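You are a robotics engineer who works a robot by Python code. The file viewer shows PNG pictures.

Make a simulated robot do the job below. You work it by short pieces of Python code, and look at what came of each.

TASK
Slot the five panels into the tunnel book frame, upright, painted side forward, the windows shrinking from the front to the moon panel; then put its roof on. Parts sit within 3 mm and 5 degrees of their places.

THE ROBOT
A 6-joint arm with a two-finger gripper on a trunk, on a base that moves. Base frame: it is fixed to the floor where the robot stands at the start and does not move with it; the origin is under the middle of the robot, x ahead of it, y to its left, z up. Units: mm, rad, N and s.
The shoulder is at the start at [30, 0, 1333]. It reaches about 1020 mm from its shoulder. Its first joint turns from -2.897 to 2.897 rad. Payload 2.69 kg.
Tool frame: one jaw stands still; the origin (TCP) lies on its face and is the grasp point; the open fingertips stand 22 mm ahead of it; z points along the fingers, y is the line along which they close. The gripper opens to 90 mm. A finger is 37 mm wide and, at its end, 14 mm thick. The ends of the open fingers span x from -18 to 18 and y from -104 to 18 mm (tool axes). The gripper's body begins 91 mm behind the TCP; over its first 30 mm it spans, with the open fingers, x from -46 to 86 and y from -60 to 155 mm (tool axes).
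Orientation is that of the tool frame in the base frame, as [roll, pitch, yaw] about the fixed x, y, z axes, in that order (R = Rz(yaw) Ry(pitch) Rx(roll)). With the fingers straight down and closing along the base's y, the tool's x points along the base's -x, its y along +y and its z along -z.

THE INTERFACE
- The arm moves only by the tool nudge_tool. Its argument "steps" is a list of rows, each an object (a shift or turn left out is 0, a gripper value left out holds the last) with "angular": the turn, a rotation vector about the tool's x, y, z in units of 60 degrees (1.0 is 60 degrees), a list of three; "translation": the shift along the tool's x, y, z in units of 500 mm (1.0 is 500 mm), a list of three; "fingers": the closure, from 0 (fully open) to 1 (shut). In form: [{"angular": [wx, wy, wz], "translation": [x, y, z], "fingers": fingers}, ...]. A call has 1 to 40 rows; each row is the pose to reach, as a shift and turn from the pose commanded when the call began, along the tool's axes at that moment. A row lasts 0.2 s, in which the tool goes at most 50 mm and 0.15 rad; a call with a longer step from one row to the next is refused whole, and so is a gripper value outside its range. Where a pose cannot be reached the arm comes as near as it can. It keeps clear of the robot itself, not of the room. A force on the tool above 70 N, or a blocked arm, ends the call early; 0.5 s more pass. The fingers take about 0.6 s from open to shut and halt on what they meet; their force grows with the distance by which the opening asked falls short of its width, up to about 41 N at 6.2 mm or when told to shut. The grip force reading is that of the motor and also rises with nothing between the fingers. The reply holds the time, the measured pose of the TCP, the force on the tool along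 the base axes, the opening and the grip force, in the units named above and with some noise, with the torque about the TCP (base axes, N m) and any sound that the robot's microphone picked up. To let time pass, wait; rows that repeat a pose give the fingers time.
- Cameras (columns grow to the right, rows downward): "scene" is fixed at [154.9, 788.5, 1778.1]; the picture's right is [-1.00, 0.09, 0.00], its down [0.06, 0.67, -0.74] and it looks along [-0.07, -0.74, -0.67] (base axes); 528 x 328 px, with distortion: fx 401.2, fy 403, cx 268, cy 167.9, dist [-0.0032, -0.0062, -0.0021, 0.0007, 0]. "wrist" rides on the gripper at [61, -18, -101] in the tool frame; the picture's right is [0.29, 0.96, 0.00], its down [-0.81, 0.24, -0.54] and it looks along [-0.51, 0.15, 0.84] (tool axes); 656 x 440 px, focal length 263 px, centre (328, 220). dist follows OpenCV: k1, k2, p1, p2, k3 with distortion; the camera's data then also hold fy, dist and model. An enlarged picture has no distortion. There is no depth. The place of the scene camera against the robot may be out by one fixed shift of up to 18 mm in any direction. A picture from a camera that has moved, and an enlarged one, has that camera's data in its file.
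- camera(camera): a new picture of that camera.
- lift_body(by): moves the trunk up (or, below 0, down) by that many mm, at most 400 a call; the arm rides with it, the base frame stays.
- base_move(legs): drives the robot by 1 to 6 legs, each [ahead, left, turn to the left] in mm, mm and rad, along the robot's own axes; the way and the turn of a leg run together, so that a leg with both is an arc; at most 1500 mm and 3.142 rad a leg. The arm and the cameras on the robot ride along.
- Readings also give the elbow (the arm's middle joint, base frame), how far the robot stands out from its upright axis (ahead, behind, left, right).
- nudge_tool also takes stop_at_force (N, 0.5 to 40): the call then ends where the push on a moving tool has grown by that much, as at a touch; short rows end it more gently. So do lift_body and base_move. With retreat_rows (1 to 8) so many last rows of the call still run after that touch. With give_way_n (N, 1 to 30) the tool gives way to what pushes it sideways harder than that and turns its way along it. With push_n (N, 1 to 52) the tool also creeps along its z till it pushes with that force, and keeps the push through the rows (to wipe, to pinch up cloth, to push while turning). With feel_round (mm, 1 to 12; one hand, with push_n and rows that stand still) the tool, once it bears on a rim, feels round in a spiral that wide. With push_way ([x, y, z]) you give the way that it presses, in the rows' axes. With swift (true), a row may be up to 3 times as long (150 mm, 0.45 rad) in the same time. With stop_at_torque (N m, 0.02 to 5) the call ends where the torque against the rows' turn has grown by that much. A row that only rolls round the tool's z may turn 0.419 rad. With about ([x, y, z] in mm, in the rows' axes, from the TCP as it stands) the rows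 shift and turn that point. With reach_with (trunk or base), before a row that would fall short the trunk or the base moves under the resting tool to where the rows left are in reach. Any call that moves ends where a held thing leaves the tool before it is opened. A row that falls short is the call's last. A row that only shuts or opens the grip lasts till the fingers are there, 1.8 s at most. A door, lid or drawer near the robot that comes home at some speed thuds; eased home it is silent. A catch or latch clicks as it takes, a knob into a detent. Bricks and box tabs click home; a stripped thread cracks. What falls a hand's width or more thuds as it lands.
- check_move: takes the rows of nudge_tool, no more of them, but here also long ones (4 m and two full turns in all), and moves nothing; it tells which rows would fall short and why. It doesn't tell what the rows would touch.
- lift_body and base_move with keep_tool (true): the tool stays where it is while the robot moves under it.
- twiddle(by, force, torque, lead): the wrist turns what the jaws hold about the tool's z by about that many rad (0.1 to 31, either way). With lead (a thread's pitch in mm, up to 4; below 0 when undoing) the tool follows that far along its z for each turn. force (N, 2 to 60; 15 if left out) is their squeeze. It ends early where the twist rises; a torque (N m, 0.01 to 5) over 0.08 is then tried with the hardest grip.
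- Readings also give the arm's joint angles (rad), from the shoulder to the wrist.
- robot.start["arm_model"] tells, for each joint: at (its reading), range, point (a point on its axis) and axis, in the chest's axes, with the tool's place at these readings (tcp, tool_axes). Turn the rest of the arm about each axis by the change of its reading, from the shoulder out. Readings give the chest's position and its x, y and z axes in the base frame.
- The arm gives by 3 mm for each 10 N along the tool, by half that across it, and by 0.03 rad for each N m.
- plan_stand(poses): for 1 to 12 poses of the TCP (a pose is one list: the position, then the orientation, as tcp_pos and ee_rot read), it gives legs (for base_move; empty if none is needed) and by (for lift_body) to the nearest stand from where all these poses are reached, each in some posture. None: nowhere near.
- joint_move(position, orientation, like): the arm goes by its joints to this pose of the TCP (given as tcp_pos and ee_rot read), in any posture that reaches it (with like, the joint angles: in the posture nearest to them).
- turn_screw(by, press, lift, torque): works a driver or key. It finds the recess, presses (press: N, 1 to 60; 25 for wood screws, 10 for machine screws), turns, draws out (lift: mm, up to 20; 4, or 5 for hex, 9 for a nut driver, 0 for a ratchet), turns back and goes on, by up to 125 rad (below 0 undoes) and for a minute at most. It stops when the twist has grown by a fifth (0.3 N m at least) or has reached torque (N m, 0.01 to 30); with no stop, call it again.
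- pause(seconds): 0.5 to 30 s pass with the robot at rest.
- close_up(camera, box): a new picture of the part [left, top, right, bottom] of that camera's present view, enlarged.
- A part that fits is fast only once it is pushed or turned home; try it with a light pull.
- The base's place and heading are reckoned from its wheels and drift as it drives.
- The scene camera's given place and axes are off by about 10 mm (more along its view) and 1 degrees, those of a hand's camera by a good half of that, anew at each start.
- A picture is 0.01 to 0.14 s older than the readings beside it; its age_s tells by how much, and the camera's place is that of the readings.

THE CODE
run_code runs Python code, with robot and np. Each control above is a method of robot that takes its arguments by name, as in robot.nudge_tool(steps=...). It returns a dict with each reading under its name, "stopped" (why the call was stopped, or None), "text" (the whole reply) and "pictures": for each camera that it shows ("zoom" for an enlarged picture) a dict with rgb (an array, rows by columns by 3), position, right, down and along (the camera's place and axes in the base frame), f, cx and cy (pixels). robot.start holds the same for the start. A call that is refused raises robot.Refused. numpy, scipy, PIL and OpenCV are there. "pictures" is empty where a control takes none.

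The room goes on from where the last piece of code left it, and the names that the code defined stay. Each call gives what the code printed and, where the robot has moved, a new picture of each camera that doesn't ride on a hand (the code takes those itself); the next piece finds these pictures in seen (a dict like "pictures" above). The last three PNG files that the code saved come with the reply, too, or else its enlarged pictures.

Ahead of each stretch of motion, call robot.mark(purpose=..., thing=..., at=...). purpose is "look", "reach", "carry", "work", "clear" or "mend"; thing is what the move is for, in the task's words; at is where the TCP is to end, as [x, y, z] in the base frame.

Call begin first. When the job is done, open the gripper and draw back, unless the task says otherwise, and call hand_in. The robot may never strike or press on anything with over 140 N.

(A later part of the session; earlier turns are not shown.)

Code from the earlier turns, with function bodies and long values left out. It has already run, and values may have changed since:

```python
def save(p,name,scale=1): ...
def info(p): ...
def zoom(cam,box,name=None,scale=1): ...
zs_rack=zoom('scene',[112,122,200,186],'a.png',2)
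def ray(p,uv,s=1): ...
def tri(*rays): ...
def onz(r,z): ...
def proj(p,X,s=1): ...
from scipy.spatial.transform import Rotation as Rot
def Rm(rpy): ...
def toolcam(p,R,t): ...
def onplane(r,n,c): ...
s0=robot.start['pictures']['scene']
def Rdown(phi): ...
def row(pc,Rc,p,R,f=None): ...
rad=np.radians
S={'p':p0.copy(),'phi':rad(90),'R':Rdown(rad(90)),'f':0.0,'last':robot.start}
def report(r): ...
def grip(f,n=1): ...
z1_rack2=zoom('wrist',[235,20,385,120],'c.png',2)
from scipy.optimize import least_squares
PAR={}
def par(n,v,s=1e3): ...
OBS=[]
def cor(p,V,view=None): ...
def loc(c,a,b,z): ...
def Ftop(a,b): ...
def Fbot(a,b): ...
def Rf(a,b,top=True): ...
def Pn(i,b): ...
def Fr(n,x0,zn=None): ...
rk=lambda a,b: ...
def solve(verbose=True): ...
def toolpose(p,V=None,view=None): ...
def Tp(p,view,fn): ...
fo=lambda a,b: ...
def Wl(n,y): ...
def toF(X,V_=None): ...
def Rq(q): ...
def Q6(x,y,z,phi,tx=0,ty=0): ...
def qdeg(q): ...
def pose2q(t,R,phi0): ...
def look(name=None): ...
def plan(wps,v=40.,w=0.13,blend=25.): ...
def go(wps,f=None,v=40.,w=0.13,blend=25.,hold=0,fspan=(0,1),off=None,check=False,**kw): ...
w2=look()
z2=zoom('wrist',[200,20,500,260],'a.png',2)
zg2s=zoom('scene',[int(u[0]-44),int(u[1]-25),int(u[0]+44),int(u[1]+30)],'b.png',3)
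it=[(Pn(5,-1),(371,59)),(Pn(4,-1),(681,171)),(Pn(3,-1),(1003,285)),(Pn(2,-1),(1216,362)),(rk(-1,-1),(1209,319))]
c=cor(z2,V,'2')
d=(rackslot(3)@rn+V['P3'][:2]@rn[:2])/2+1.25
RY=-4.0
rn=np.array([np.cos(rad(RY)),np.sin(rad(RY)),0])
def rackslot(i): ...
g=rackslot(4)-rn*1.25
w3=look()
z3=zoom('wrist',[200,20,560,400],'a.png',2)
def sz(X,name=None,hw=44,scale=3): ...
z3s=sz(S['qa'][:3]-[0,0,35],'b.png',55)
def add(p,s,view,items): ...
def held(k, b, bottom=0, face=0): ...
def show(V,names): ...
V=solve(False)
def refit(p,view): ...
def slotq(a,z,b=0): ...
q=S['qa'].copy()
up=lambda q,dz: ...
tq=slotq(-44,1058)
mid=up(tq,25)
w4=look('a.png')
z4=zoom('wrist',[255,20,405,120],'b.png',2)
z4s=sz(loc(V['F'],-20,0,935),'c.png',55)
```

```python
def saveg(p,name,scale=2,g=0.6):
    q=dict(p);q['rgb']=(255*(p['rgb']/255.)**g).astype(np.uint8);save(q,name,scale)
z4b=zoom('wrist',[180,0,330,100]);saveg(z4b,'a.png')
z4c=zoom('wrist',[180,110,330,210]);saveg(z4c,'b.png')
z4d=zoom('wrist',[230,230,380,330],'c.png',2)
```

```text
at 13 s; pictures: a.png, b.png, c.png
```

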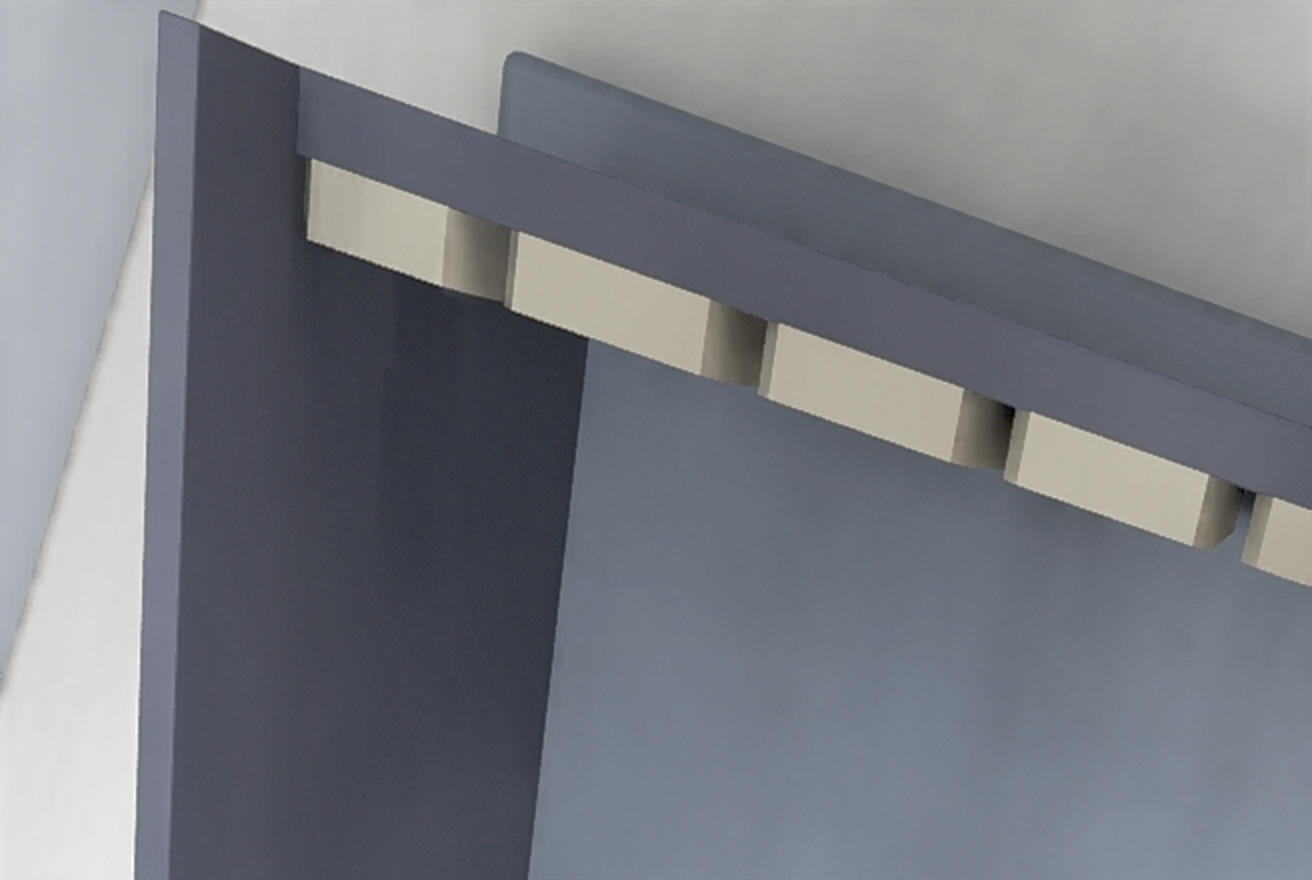

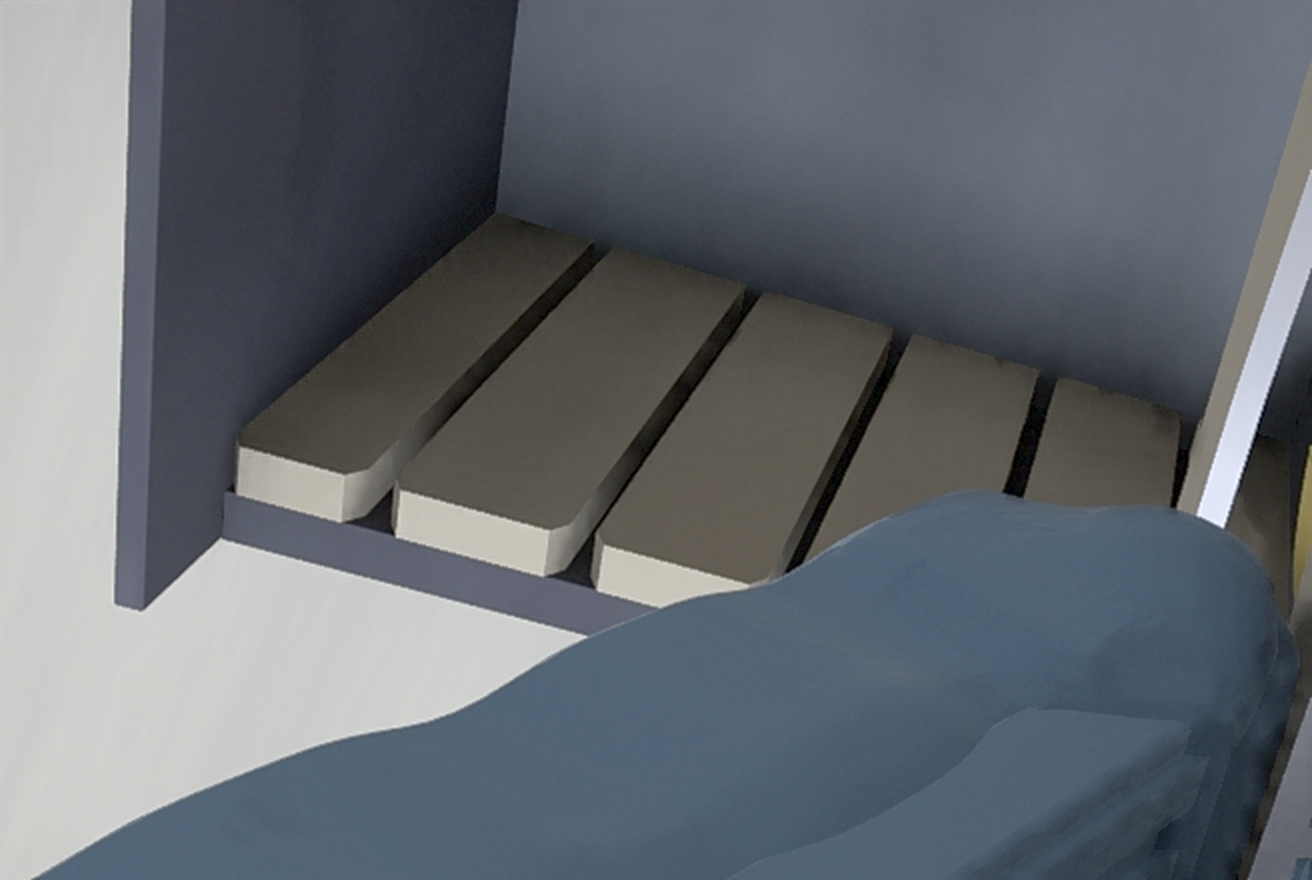

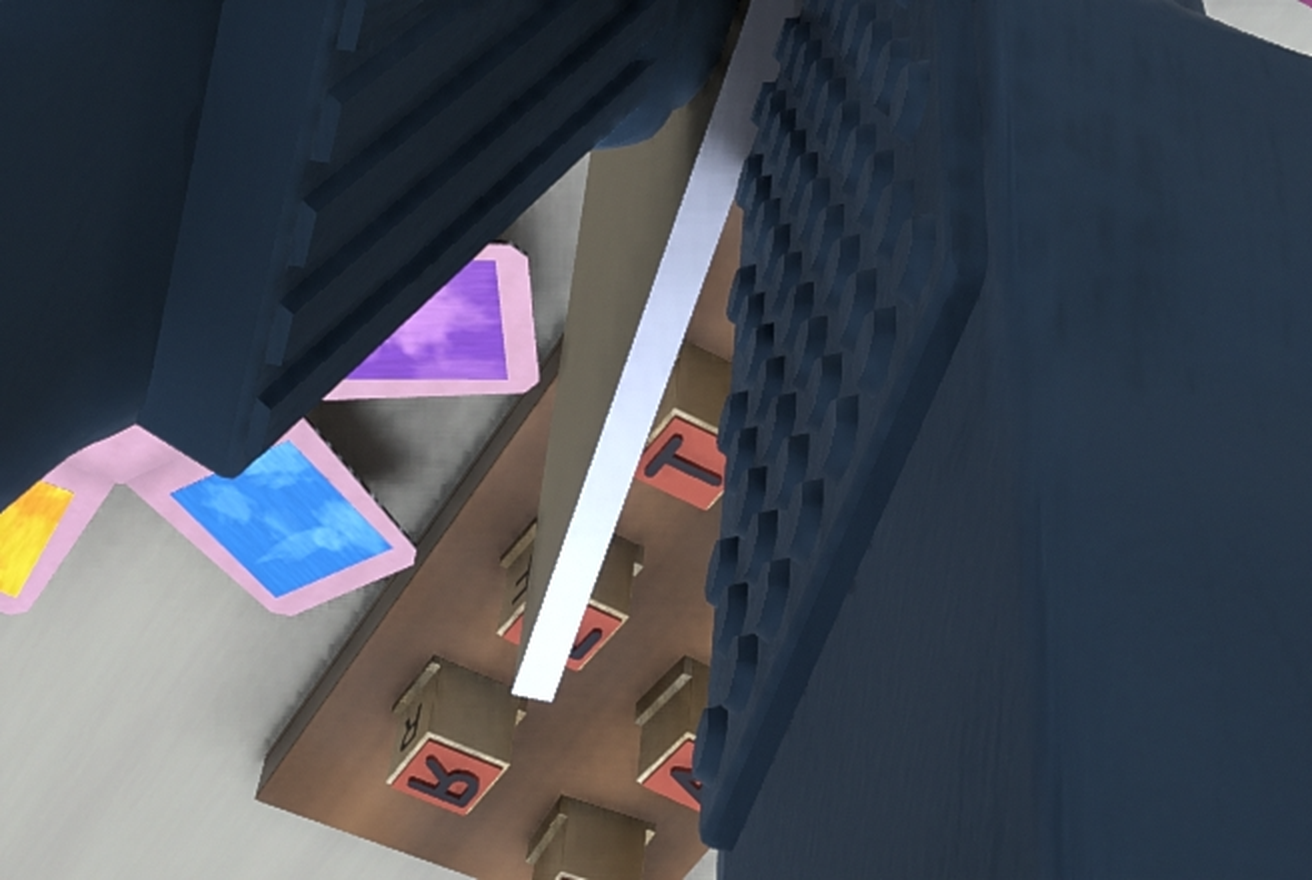

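```python
par('rib',[2.8,53,58.5])
def Rb(k,side,b,root): return lambda V:loc(V['F'],(k-3)*V['pitch'][0]+side*V['rib'][0],b*V['rib'][2 if root else 1],V['Fz'][1])
def Fl(k,b): return lambda V:loc(V['F'],(k-3)*V['pitch'][0],b*V['rib'][1],V['Fz'][2])
def ribs(b,d): 
    o=[]
    for (k,s),(root,tip) in d.items():
        if root:o.append((Rb(k,s,b,1),root))
        if tip:o.append((Rb(k,s,b,0),tip))
    return o
PAR['Fz'][0][1]=918;PAR['pitch'][0][0]=22
add(z4b,2,'4',ribs(-1,{(5,1):((447,207),(443,286)),(5,-1):((519,233),(512,311)),(4,1):((710,299),(700,374)),(4,-1):((779,323),(768,398)),(3,1):((965,388),(951,461)),(3,-1):((1031,411),(1016,483)),(2,1):((1210,474),(1193,545))})+[(Ftop(1,-1),(181,17))])
add(z4c,2,'4',ribs(1,{(5,1):((343,521),(345,474)),(5,-1):((396,537),(399,489)),(4,1):((545,576),(550,530)),(4,-1):((598,590),(603,545))})+[(Ftop(1,1),(129,607)),(Fl(5,1),(602,246)),(Fl(4,1),(753,288)),(Fl(3,1),(902,331)),(Fl(2,1),(1049,374))])
H=lambda p,v,k,*a:Tp(p,v,held(k,*a))
add(z4,2,'4',ribs(-1,{(2,1):((555,304),(537,373)),(2,-1):((619,326),(600,394)),(3,1):((309,217),(296,289))})+[(Ftop(-1,-1),(1058,393)),(H(w4,'4','g',1,0,-1),(998,499)),(H(w4,'4','g',1,0,1),(1060,521)),(H(w4,'4','g',1,1,-1),(793,386))])
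add(z4d,2,'4',[(H(w4,'4','g',-1,0,-1),(511,693)),(H(w4,'4','g',-1,0,1),(552,702))])
add(z4s,3,None,[(H(w4,'4','g',-1,0,0),(755,250)),(H(w4,'4','g',-1,1,0),(909,660)),(Ftop(-1,-1),(998,177)),(Ftop(-1,1),(1049,699)),(Ftop(1,-1),(341,326)),(Ftop(1,1),(336,876)),(Tp(w4,'4',fo(-1,0)),(796,156)),(Tp(w4,'4',fo(-1,1)),(848,146))]
 +ribs(1,{(1,1):((960,768),(958,742)),(1,-1):((992,760),(990,734)),(2,1):((835,799),(833,773)),(3,1):((708,830),(707,803)),(4,-1):((614,853),(614,826)),(5,-1):((486,884),(487,858))})+ribs(-1,{(5,1):((449,398),(449,419)),(4,1):((568,369),(568,391)),(3,1):((686,342),(687,363)),(1,1):((919,289),(921,309)),(1,-1):((950,281),(951,303))}))
V=solve()
def corners(p,view,k):
    for nm,a in dict(top_near=(1,0),top_far=(-1,0),bot_near=(1,1),bot_far=(-1,1)).items(): print(nm,toF(H(p,view,k,*a)(V)))
corners(w4,'4','g');refit(w4,'4')
```

```text
[-1.3 -0.3 -0.1  0.3 -0.2 -1.6 -0.6 -1.4  0.7 -1.1 -0.3  1.9]
[ 0.1 -1.3 -0.5 -0.9  0.5 -0.   1.1 -0.4  0.2  1.2 -0.1 -0.5 -0.4 -0.3]
[-0.4 -0.5  0.9 -1.1 -1.4  0.4  0.4  0.2 -0.5  0.8  0.3  0.4]
[ 0.3  0.6  1.1  0.4  0.8 -0.2 -0.4  1.1 -0.8 -0.2 -0.5 -0.   2.6 -0.4]
[ 0.6  0.9 -1.9  2.1 -1.   1.   1.5 -0.4 -0.6 -0.9 -0.5  1.2 -0.2  1.7  0.4 -0.7 -0.2 -0.2]
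[-1.1 -0.9 -0.7  1.3 -1.1  0.1 -0.8  2.4 -0.3 -0.3 -0.   1.1 -0.3 -0.  -0.2  1.6  0.7 -0.2 -0.2  1.6 -0.7  0.9 -1.3 -0.3]
[ 0.8 -1.1  0.4  0.3  1.1  0.   0.6 -0.1  0.5  0.1  0.5  0.2 -0.8 -0.5  0.  -0.9]
[-0.8 -0.4  0.2  0.2]
[ 1.  -0.7  0.6 -0.4]
[ 0.5 -2.5  0.   2.1]
[ 0.  -0.   0.1 -0.2]
[ 0.2 -0.5 -0.1  0.4]
[ 0.4  0.1 -1.1 -0.2]
[ 1.   0.5  0.2 -0.2 -0.1  0.5 -0.5 -0.3 -0.1  0.8 -0.9 -1.4]
[ 1.   1.1 -0.6  0.  -0.3  0.   0.2 -0.2]
[ 0.4  0.2 -0.1  0.2  0.1 -0.3  0.1 -0.7 -0.4 -1.   0.4 -0.   0.4  0.2 -0.1 -0.3  0.3 -0.   0.9 -0.5]
[ 0.2 -0.4 -0.8  0.   0.1 -0.2 -0.8  0.3  0.7  1.3 -1.1 -0.7  0.5  0.2  1.7  0.4  0.3  1.2]
[-0.7  0.3 -0.3  0.6 -0.9 -1.5  0.   0.   0.4 -0.4  0.5  0.2]
[ 1.5 -0.3 -1.1 -1.1 -0.  -1.5 -0.6 -2.   1.   0.1  0.8  0.7  0.1  0.1 -0.  -0.  -0.3  0.4  0.1  0.5 -0.4  0.6  0.1  1.   0.   0.8  0.3  0.5 -0.2
 -0.1]
[-1.7  0.5  0.3  0.6 -0.4 -1.   1.2  0.5 -0.9 -0.3  0.2  0.1 -1.  -0.1  0.7 -0.4  0.2  0.1  0.9 -1.2  1.5  0.8  1.2  1.  -0.1  0.3]
[-1.  -1.4  0.3  0.3 -1.2 -0.9  0.2  1.1 -0.3 -0.8 -0.9  0.3 -0.9  0.5 -1.4 -0.5  0.6  0.7  0.2  0. ]
[ 1.2  0.3 -0.3 -1.1]
[-0.6 -0.3  0.1  0.2 -0.2  0.2  1.1  1.3  0.3 -0.8 -0.5 -0.8 -1.4  1.2 -1.  -0.3 -0.2 -0.9 -0.3  0.6  0.8 -1.1  0.6  0.5 -0.3 -1.1  0.   0.2  0.4
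 -1.   0.3  1.1  0.9 -1.   0.1  1.   0.7 -0.4 -0.7  0.3 -0.1 -1.4  0.1 -0.5 -0.1  0.4  0.5  0.1 -0.   0.4 -0.   0.9  0.1  0.  -0.1  1.2 -0.3  1.
  0.6  0.1]
wt [1.0662, 0.9862, 3.5594] [0.2065, 0.5825, 0.8948]
wr [0.0007, -0.0004, -0.0069] [0.0009, 0.0013, 0.0018]
st [-5.5929, 10.6785, -10.3888] [2.4044, 1.6494, 4.0812]
sr [-0.0133, -0.0094, 0.0026] [0.001, 0.0017, 0.0015]
wf [0.0003] [0.0013]
sf [-0.0019] [0.003]
F [503.3728, 123.415, 0.2129] [0.8071, 0.8245, 0.0021]
Fz [938.0503, 918.2656, 821.0966] [1.1065, 1.1162, 1.1884]
Fd [62.3146, 64.2756] [0.1899, 0.1495]
Ft [2.8701] [0.2898]
pitch [21.9863] [0.0528]
roof [397.0188, -81.3337, -0.2317, 826.9797] [0.5467, 0.5699, 0.0025, 1.172]
roofd [65.8607, 67.8749] [0.1974, 0.2168]
ztab [800.7445] [1.219]
pz [927.7942] [1.0765]
pw [57.8332] [0.1447]
rackz [825.7562] [1.1709]
P1 [411.0706, -265.9213, -0.068] [0.4659, 0.4903, 0.003]
P2 [446.9063, -268.3681, -0.0685] [0.4632, 0.4863, 0.0032]
P3 [477.1376, -270.4767, -0.0688] [0.4582, 0.4851, 0.0028]
P4 [518.6427, -273.3162, -0.069] [0.4835, 0.5065, 0.0031]
P5 [554.4594, -275.853, -0.0693] [0.5141, 0.5314, 0.0032]
vt0 [0.093, -0.047, -0.3217] [0.6375, 0.6566, 0.5802]
vr0 [-0.0006, -0.0002, 0.0002] [0.001, 0.0009, 0.0008]
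vt1 [-0.213, -0.6721, 0.514] [0.4628, 0.475, 0.4773]
vr1 [0.0001, 0.001, 0.0007] [0.0009, 0.001, 0.0007]
rk-11 [390.7839, -200.8356] [0.5259, 0.588]
rk-1-1 [382.0138, -328.1674] [0.5666, 0.5906]
fin [15.8964, 8.7555, 21.5353] [0.1965, 0.1588, 0.9393]
wall [625.0137, 0.0542] [1.4123, 0.0021]
wl1 [-774.5293] [1.6371]
wl2 [-493.4432] [1.3914]
wl3 [-1617.3587] [3.0624]
wl4 [-1336.964] [2.4834]
wl5 [-1654.3625] [3.8756]
wl6 [-1436.5432] [3.2987]
rk1-1 [568.8836, -341.0661] [0.6126, 0.6196]
vt2 [0.1307, 0.3968, -0.1484] [0.4689, 0.4799, 0.4926]
vr2 [-0.0001, -0.0005, -0.0007] [0.0011, 0.0011, 0.001]
ph [112.4299] [0.5682]
Gg [-1.1529, -1.7118, -3.9838, 0.0128, -0.0016, 0.0049] [0.1756, 0.1383, 0.982, 0.0014, 0.0014, 0.0021]
vt3 [-0.0533, 0.4044, -0.9147] [0.4707, 0.4802, 0.5178]
vr3 [-0.0001, -0.0001, 0.0001] [0.0011, 0.0011, 0.001]
rk11 [577.8587, -213.5746] [0.6655, 0.8117]
rib [2.9159, 52.8529, 58.4094] [0.0251, 0.1219, 0.1338]
vt4 [0.017, -0.1547, 0.8707] [0.7555, 0.7805, 0.548]
vr4 [0.0, 0.0001, -0.0003] [0.0009, 0.001, 0.0008]
top_near [ -41.86  -57.99 1062.44]
top_far [ -40.75   57.67 1061.81]
bot_near [-40.52 -58.62 950.02]
bot_far [-39.41  57.04 949.39]
fitted [ 461.6   113.02 1058.15  191.93   -0.41   -0.04] off [ 0.81  2.97  2.21 -0.22 -0.19 -0.03]
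at 13 s; pictures: none, as the robot has not moved
```

```python
def toolfor(k,a,b,zbot,c=None,flip=0):
    # tool pose that puts the held panel upright with its foot's middle at (a,b,zbot) of the frame
    c=V['F'] if c is None else c
    G=V['G'+k];phi=np.pi*(1-flip)+c[2];Rp=Rdown(phi);top=loc(c,a,b,zbot+V['ph'][0])
    R=Rp@Rot.from_rotvec(G[3:]).as_matrix().T
    return pose2q(top-R@G[:3],R,phi)
tq=toolfor('g',-44,0,921.5);print(qdeg(tq))
r=go([tq],v=10,hold=1);print(r['joint angles'])
def shots(v):
    w=look();a=zoom('wrist',[255,20,405,120]);saveg(a,'a.png',2,0.75);b=zoom('wrist',[170,120,320,220]);saveg(b,'b.png',2,0.7)
    c=sz(loc(V['F'],-10,0,950),'c.png',55);return w,a,b,c
w5,z5a,z5b,z5s=shots('5')
```

```text
[ 458.9   112.6  1029.97  192.48   -0.25    0.7 ]
t 14.0 stop None tcp [458.9, 110.0, 1029.0] cmd [ 458.09  109.63 1027.76] rot err deg [0.18 0.04 0.24] F [-0.3, 0.4, -0.5] T [-0.01, 0.05, 0.01] w 2.3 gf 37.3
[-0.25, 0.709, 0.0, 2.136, 0.014, 0.307, -1.559]
actual [ 458.43  111.2  1029.39  192.95   -0.02    0.74] off [0.35 1.57 1.63 0.25 0.03 0.01]
at 14 s; pictures: scene, a.png, b.png, c.png
```

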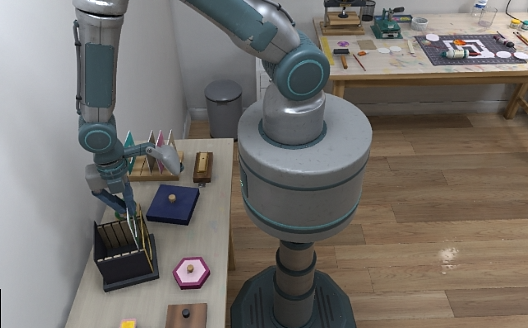

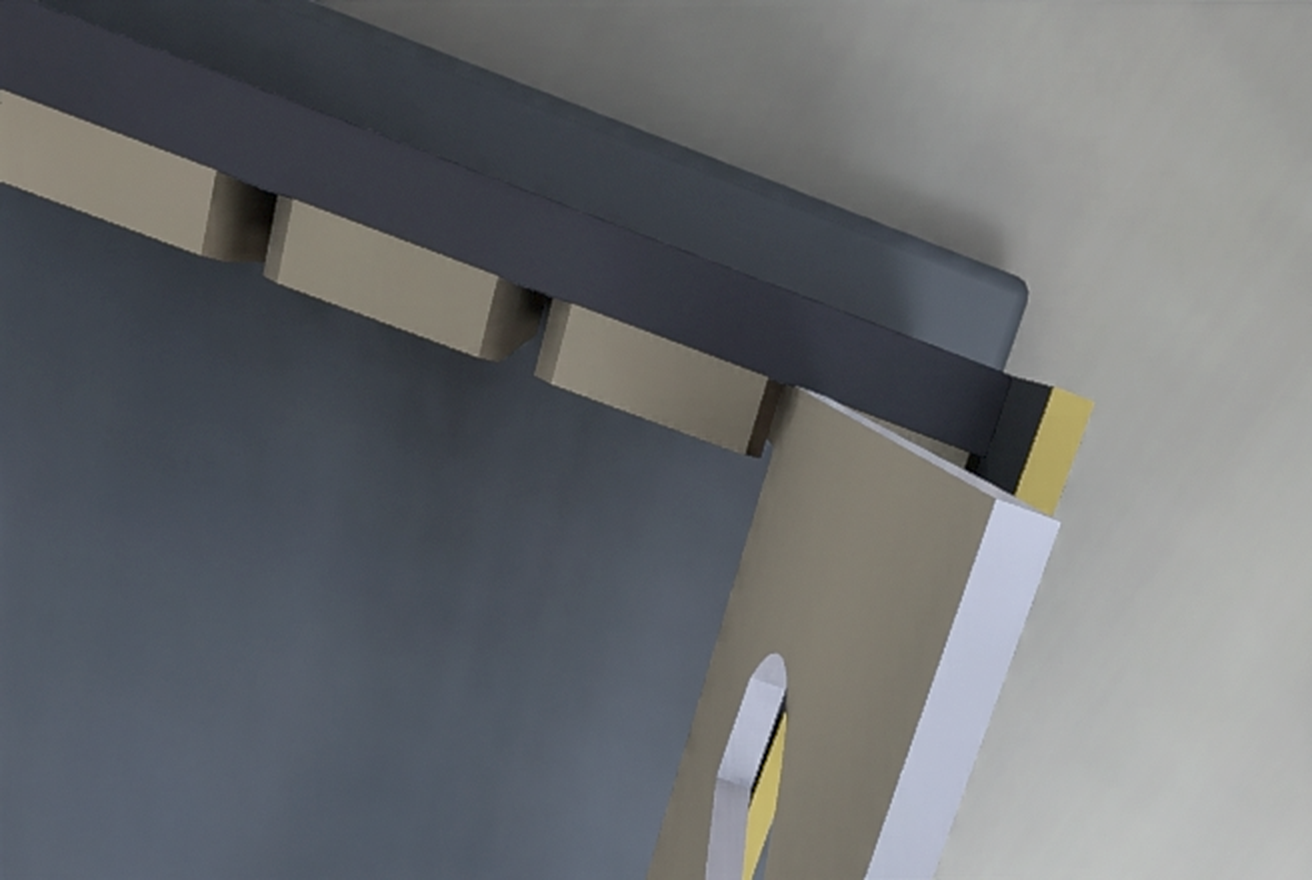

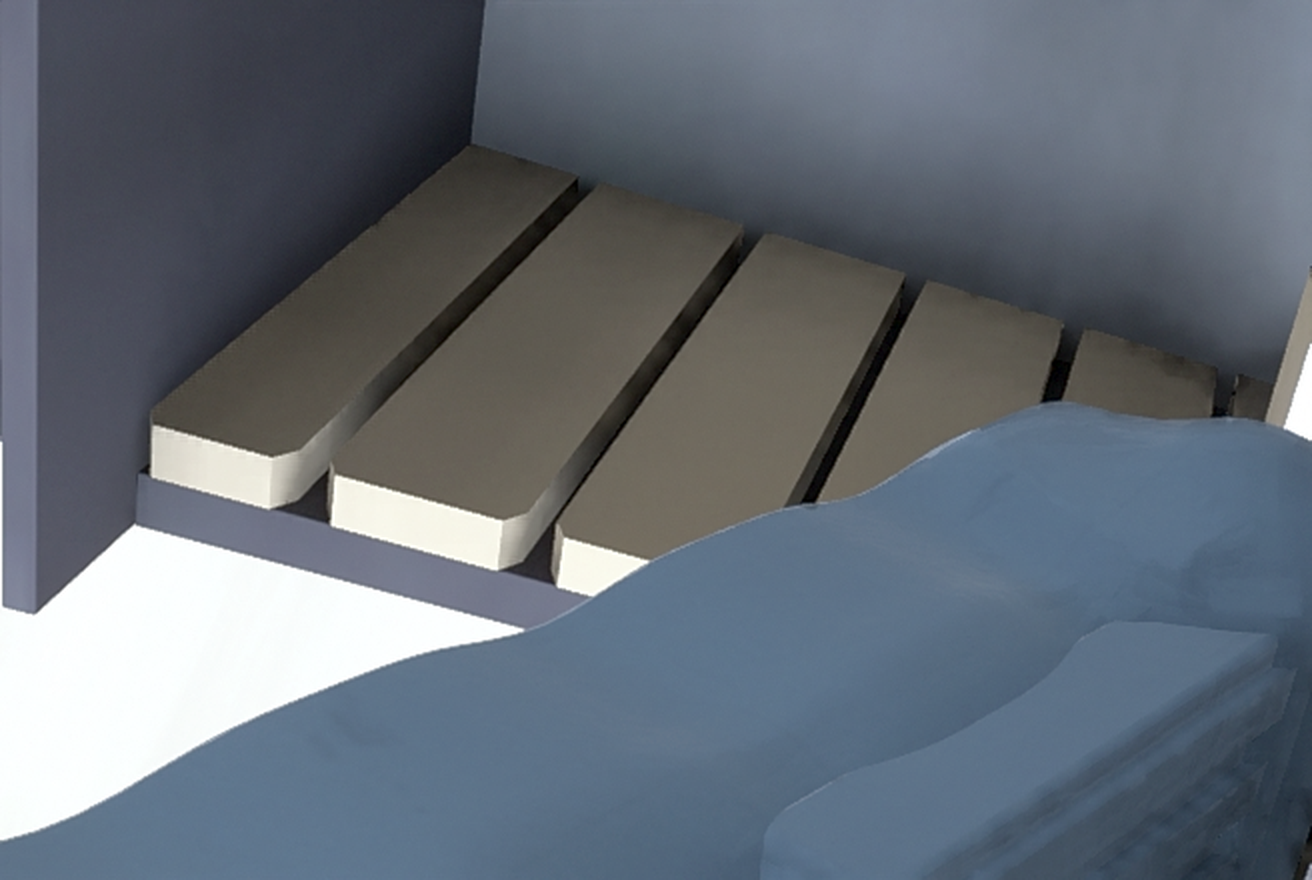

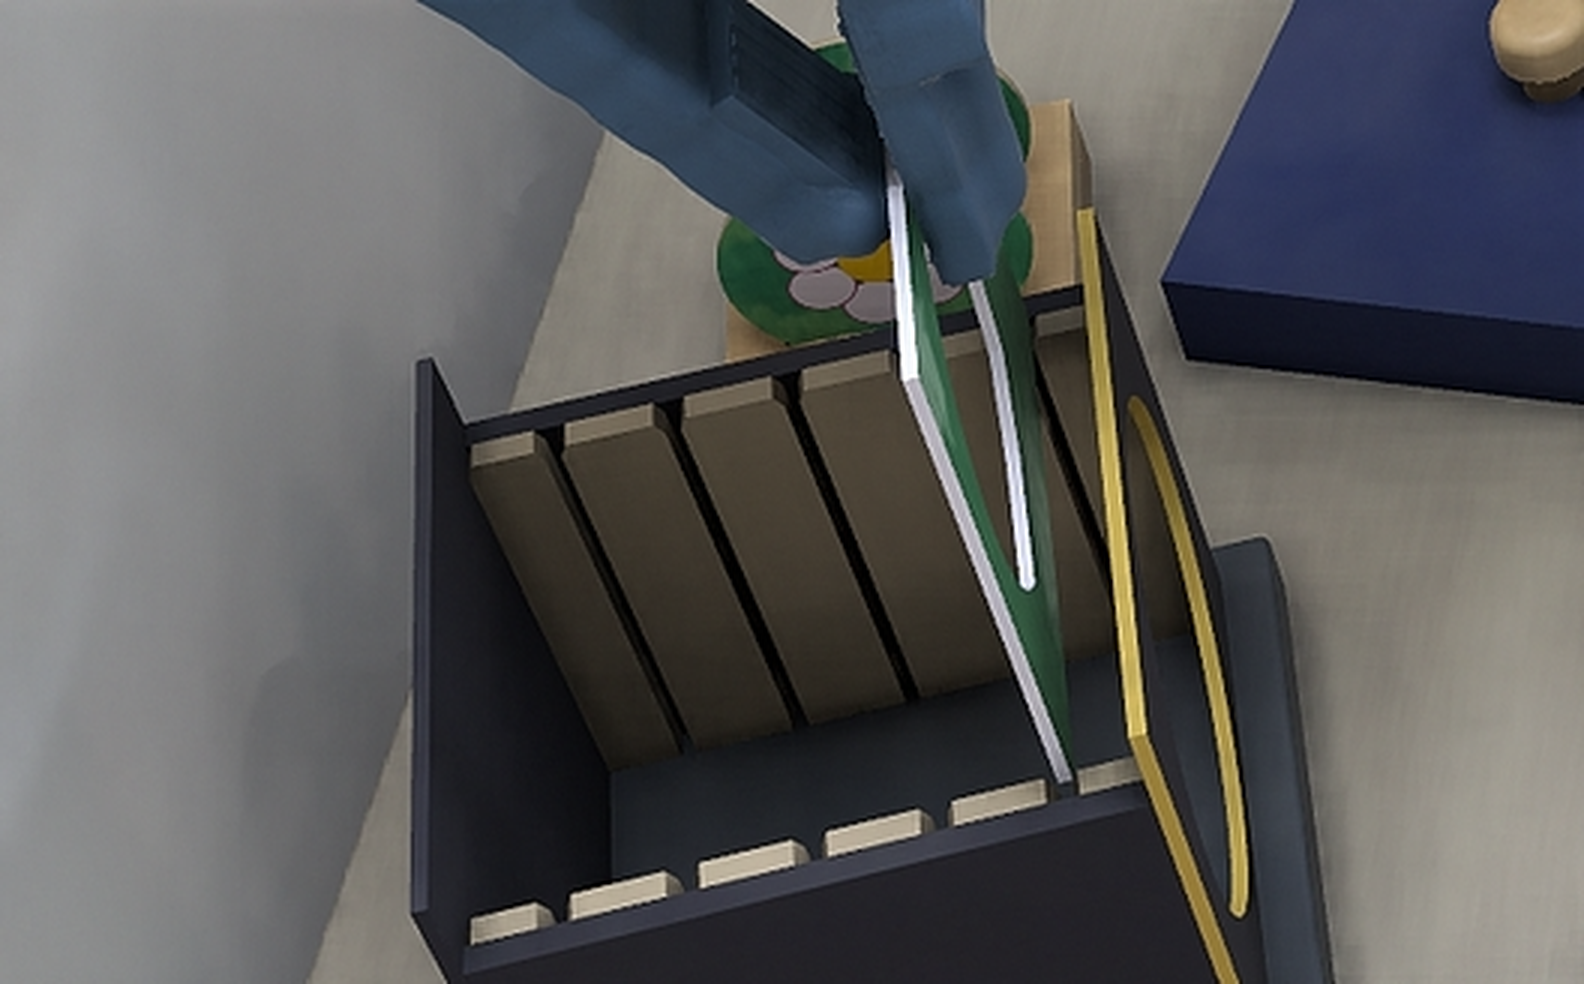

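```python
add(z5a,2,'5',ribs(-1,{(1,1):((769,377),(746,453)),(2,1):((499,277),(479,355)),(2,-1):((572,304),(551,382)),(3,1):((217,171),(201,252)),(3,-1):((292,199),(276,280))})+[(Ftop(-1,-1),(1074,394)),(H(w5,'5','g',1,1,-1),(793,386))])
add(z5b,2,'5',ribs(1,{(5,1):((271,508),(273,456)),(5,-1):((333,525),(336,474)),(4,1):((499,570),(504,519)),(4,-1):((558,586),(564,537))})+[(Ftop(1,1),(19,610)),(Fl(5,1),(587,180)),(Fl(4,1),(753,229)),(Fl(3,1),(916,277)),(Fl(2,1),(1075,326))])
add(z5s,3,None,[(H(w5,'5','g',-1,0,0),(910,379)),(H(w5,'5','g',-1,1,0),(1064,781)),(Ftop(-1,1),(1137,737))]+ribs(1,{(1,1):((1046,805),(1044,779)),(1,-1):((1080,797),(1078,771))}))
V=solve(False);corners(w5,'5','g');refit(w5,'5');show(V,['F','Fz','rib','pw','ph','Gg'])
zz=zoom('wrist',[325,45,375,80]);saveg(zz,'a.png',2,0.6)
```

```text
top_near [ -44.19  -58.99 1033.72]
top_far [ -45.06   56.67 1034.29]
bot_near [-44.11 -58.44 921.24]
bot_far [-44.98  57.23 921.81]
fitted [ 458.5   111.32 1030.04  192.92    0.02    0.72] off [ 0.42  1.69  2.29  0.22  0.08 -0.  ]
F [503.3218, 123.3739, 0.2131]
Fz [937.8753, 918.0359, 820.9548]
rib [2.9192, 52.871, 58.3991]
pw [57.8339]
ph [112.4751]
Gg [-1.1284, -1.6973, -3.9752, 0.013, -0.0019, 0.0048]
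at 14 s; pictures: a.png
```

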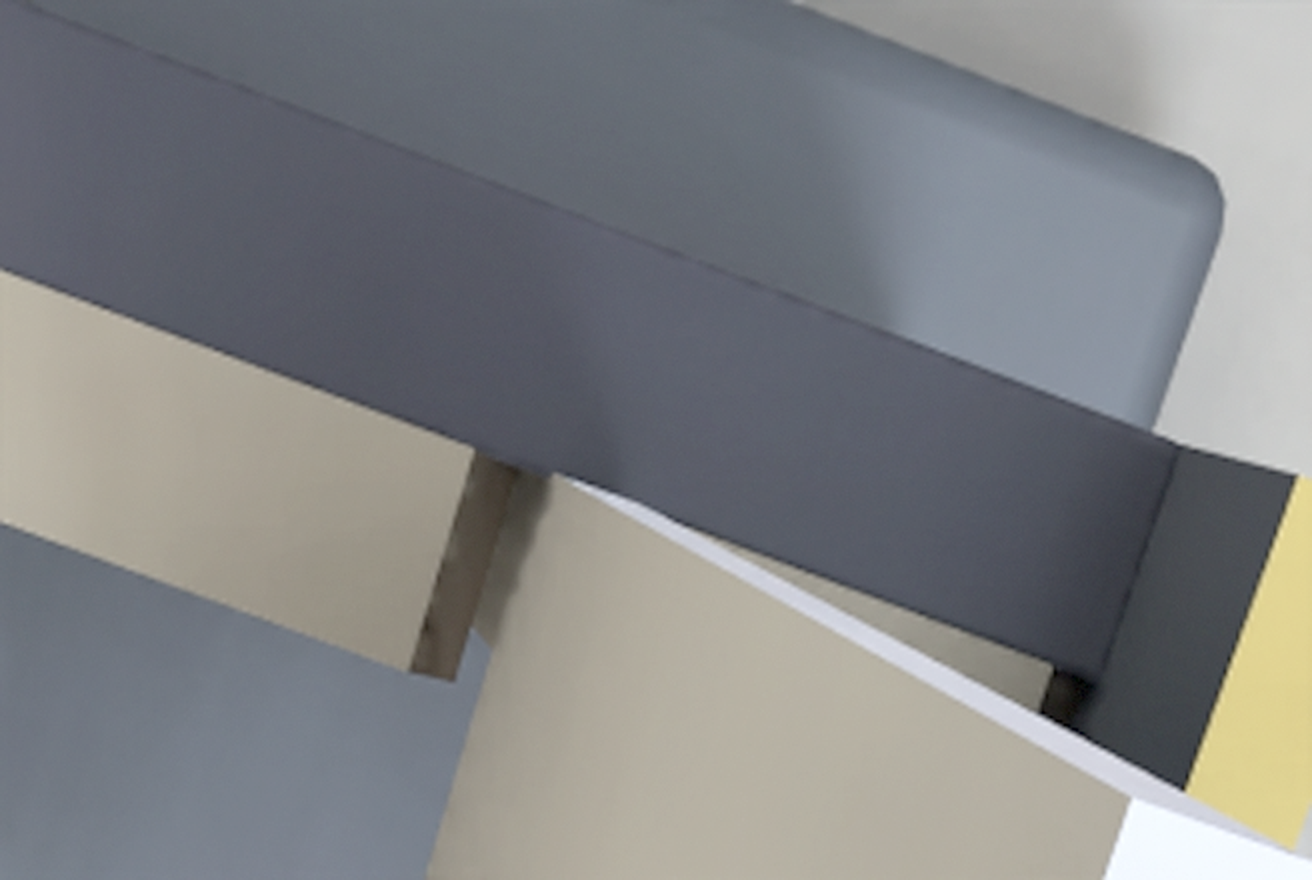

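```python
def dF(q,da=0,db=0,dz=0,dphi=0):
    t=V['F'][2];return q+np.array([da*np.cos(t)-db*np.sin(t),da*np.sin(t)+db*np.cos(t),dz,rad(dphi),0,0])
q=S['qa'].copy()
r=go([dF(q,.5,.7,-1.5),dF(q,.5,.7,-8)],v=1.2,blend=.5,stop_at_force=3);print(r['joint angles'])
w6,z6a,z6b,z6s=shots('6')
```

```text
t 15.8 stop stopped in row 6: the force on the tool changed by as much as was asked; the commanded pose now lies on the row's line, as far along as the tool got tcp [459.1, 111.6, 1025.8] cmd [ 458.43  110.42 1019.76] rot err deg [ 0.14 -0.03  0.07] F [0.2, 0.4, 0.0] T [0.09, -0.03, -0.03] w 2.3 gf 37.2
    ["stopped in row 6: the force on the tool changed by as much as was asked; the commanded pose now lies on the row's line, as far along as the tool got"]
actual [ 457.57  112.69 1027.91  192.93    0.14    0.84] off [-0.86  2.27  8.15  0.23  0.2   0.12]
STOPPED; re-synced
[-0.253, 0.716, 0.0, 2.131, 0.014, 0.302, -1.555]
actual [ 457.57  112.69 1027.91  192.93    0.14    0.84] off [ 0.42  1.69  2.29  0.22  0.08 -0.  ]
at 16 s; pictures: scene, a.png, b.png, c.png
```

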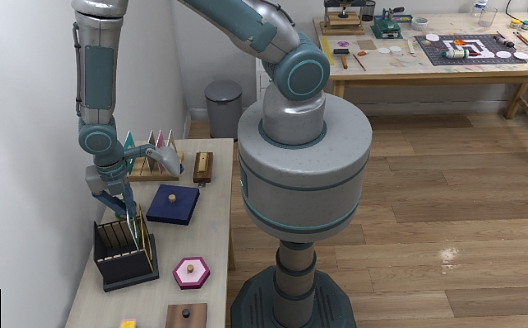

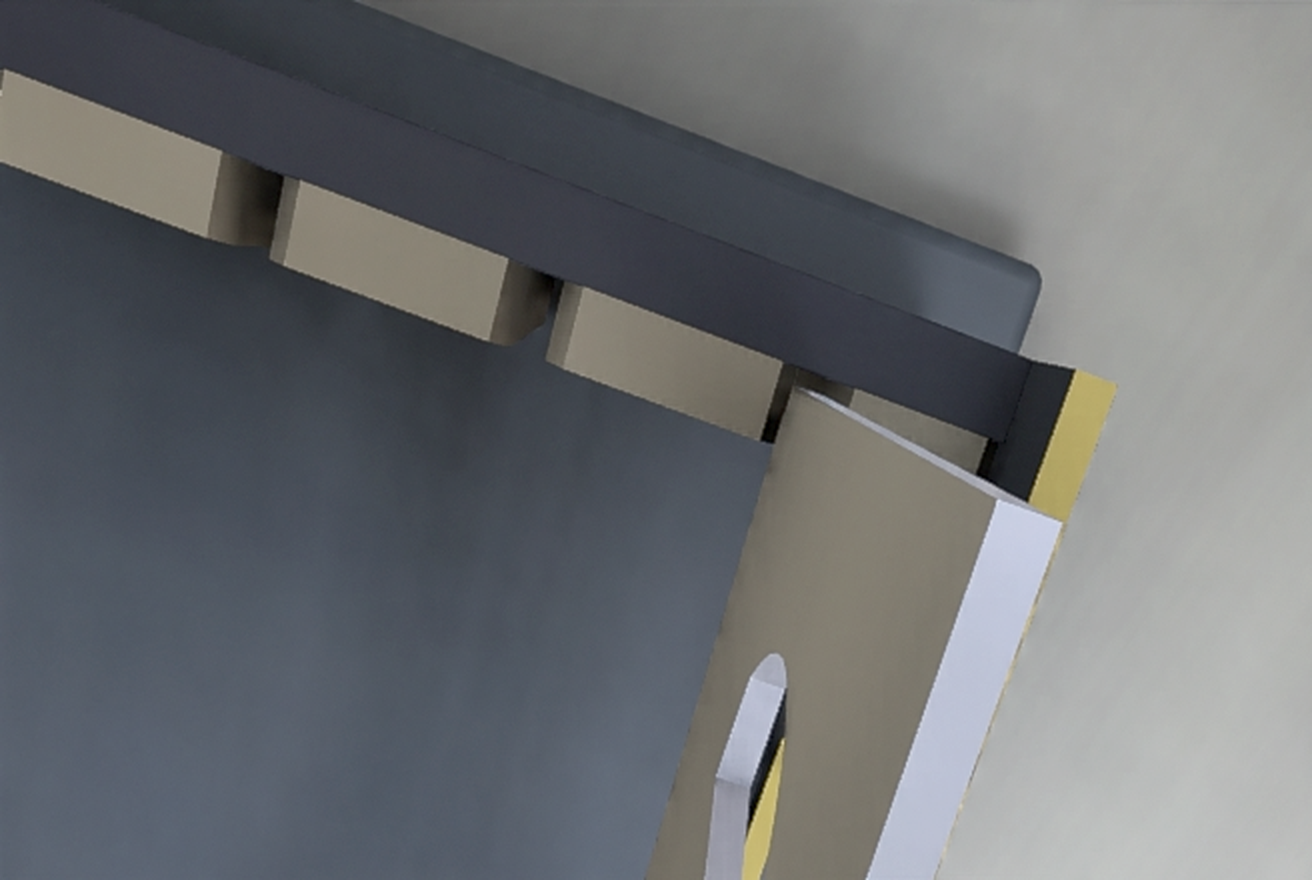

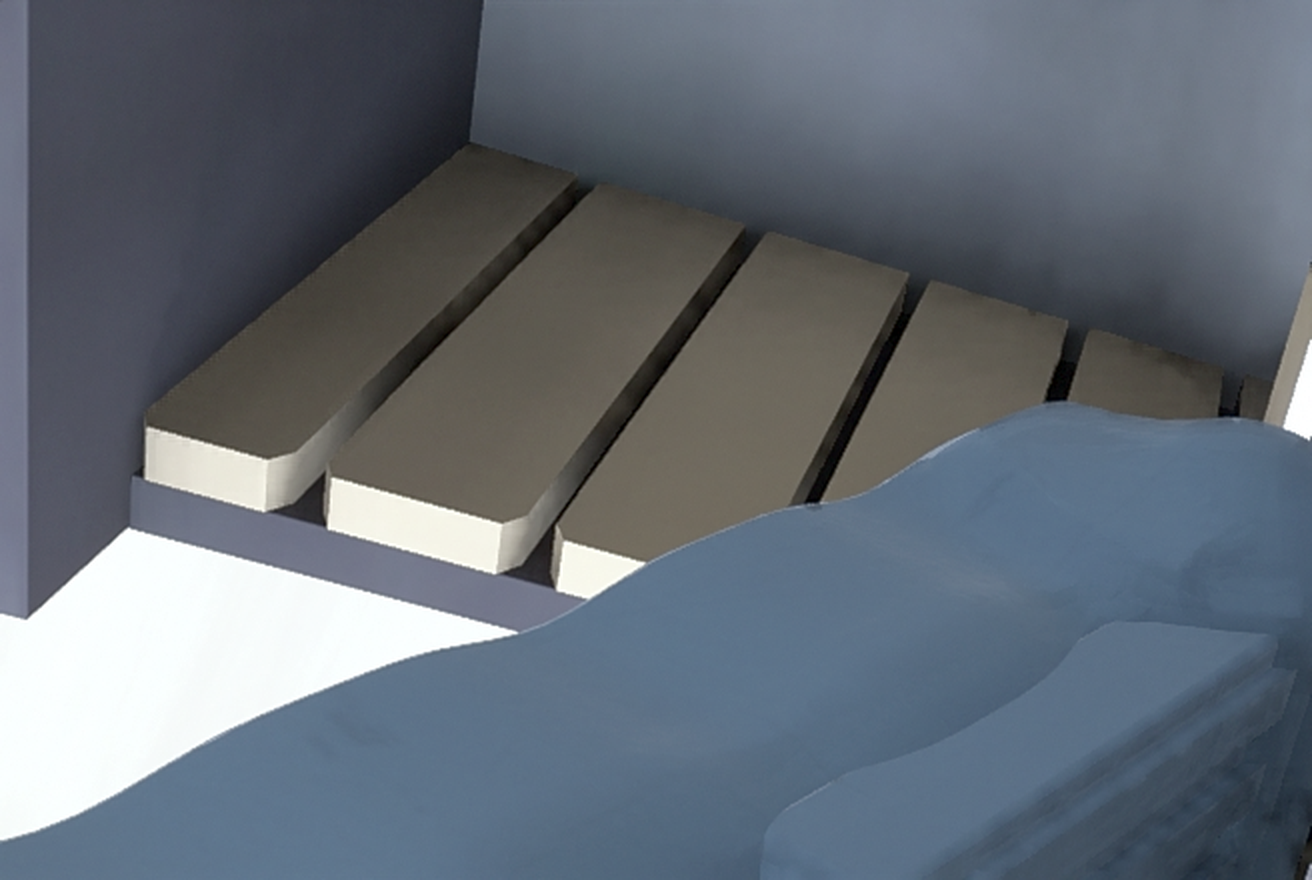

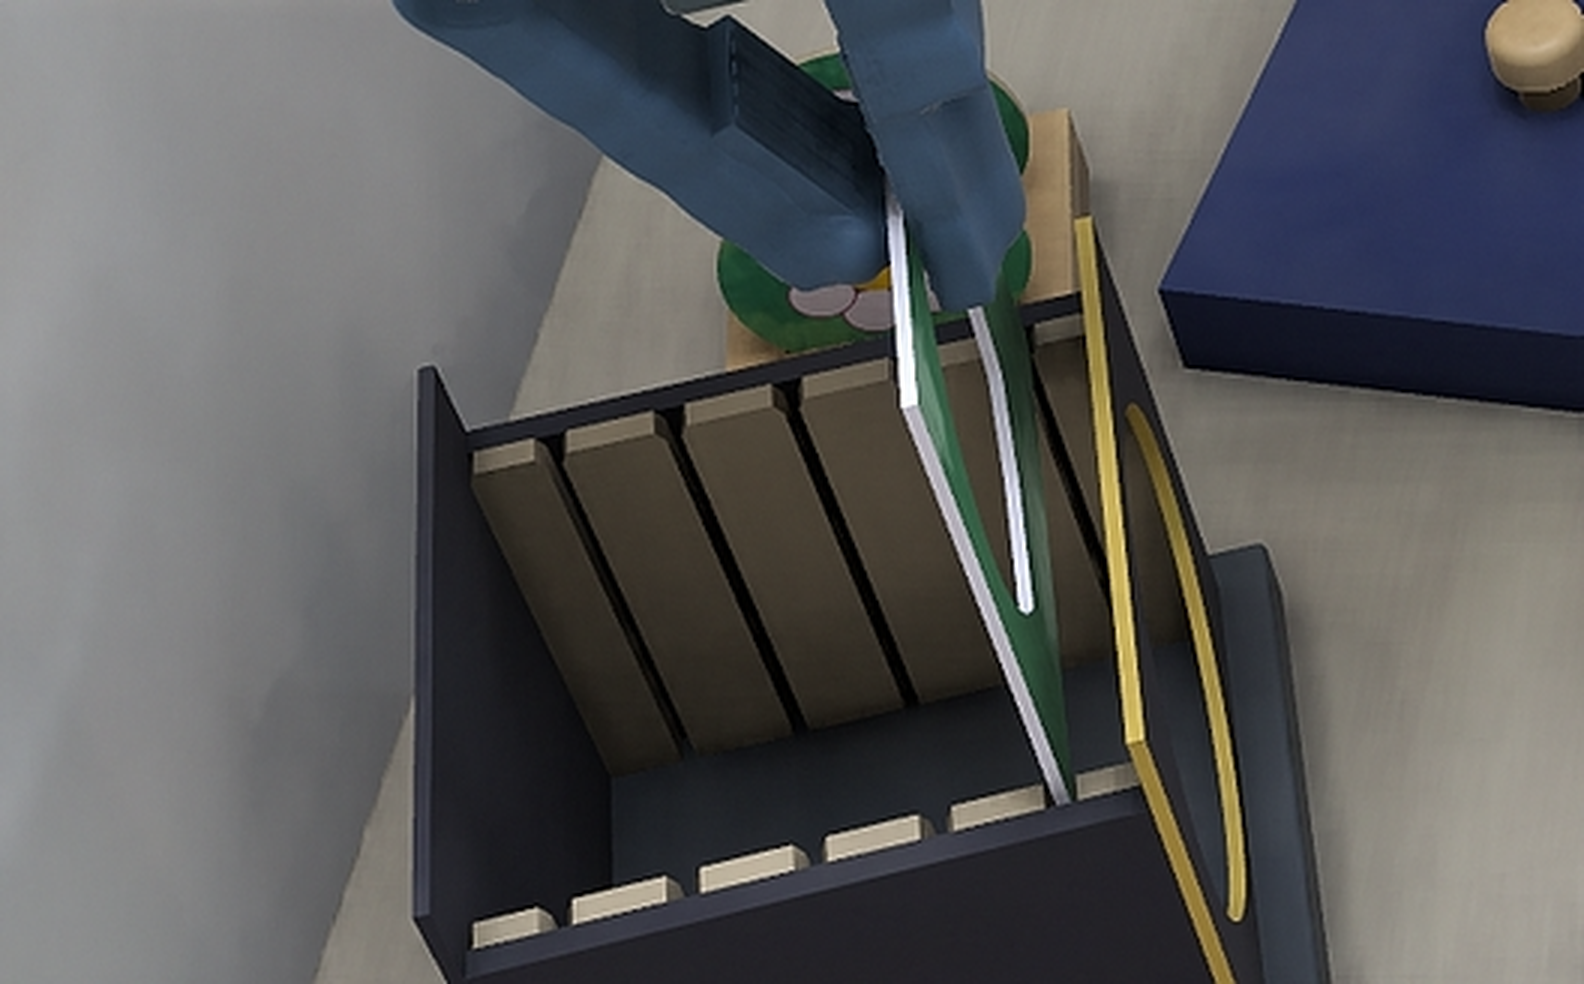

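```python
def lsolve(names,nobs):
    global V
    obs=OBS[-nobs:];sz_=[len(PAR[n][0]) for n in names];ix=np.r_[0,np.cumsum(sz_)]
    base={n:PAR[n][0] for n in PAR}
    def un(x): return {**base,**{n:x[ix[i]:ix[i+1]] for i,n in enumerate(names)}}
    def res(x,split=False):
        W=un(x);o=[(proj(cor(p,W,view),np.array([f(W) for f,_ in items]),s)-np.array([uv for _,uv in items])).ravel()/1.5 for p,s,view,items in obs]
        return o if split else np.concatenate(o+[(W[n]-PAR[n][1])/PAR[n][2] for n in names])
    sol=least_squares(res,np.concatenate([PAR[n][0] for n in names]),x_scale='jac',loss='soft_l1',f_scale=2.)
    V=un(sol.x)
    for n in names:PAR[n][0]=V[n]
    print('max resid',[round(float(abs(o).max()*1.5),1) for o in res(sol.x,True)])
add(z6a,2,'6',ribs(-1,{(1,1):((784,362),(760,439)),(2,1):((509,259),(489,340)),(2,-1):((583,287),(562,367)),(3,1):((223,152),(208,236)),(3,-1):((300,181),(283,263))})+[(Ftop(-1,-1),(1097,378))])
add(z6b,2,'6',ribs(1,{(5,1):((266,511),(268,459)),(5,-1):((329,528),(332,477)),(4,1):((497,573),(502,523)),(4,-1):((557,589),(564,540))})+[(Fl(5,1),(586,179)),(Fl(4,1),(756,228)),(Fl(3,1),(920,277)),(Fl(2,1),(1079,325))])
add(z6s,3,None,[(H(w6,'6','g',-1,0,0),(909,406))])
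lsolve(['vt6','vr6'],3);corners(w6,'6','g');refit(w6,'6')
zz=sz(loc(V['F'],-44,58,918),None,20);saveg(zz,'a.png',2,0.6)
```

```text
max resid [1.7, 2.0, 0.8]
top_near [ -43.54  -57.76 1030.59]
top_far [ -44.32   57.9  1031.28]
bot_near [-43.5  -57.1  918.12]
bot_far [-44.28  58.56 918.8 ]
fitted [ 458.92  112.68 1026.98  192.88    0.06    0.76] off [ 1.77  1.68  1.35  0.17  0.   -0.09]
at 16 s; pictures: a.png
```

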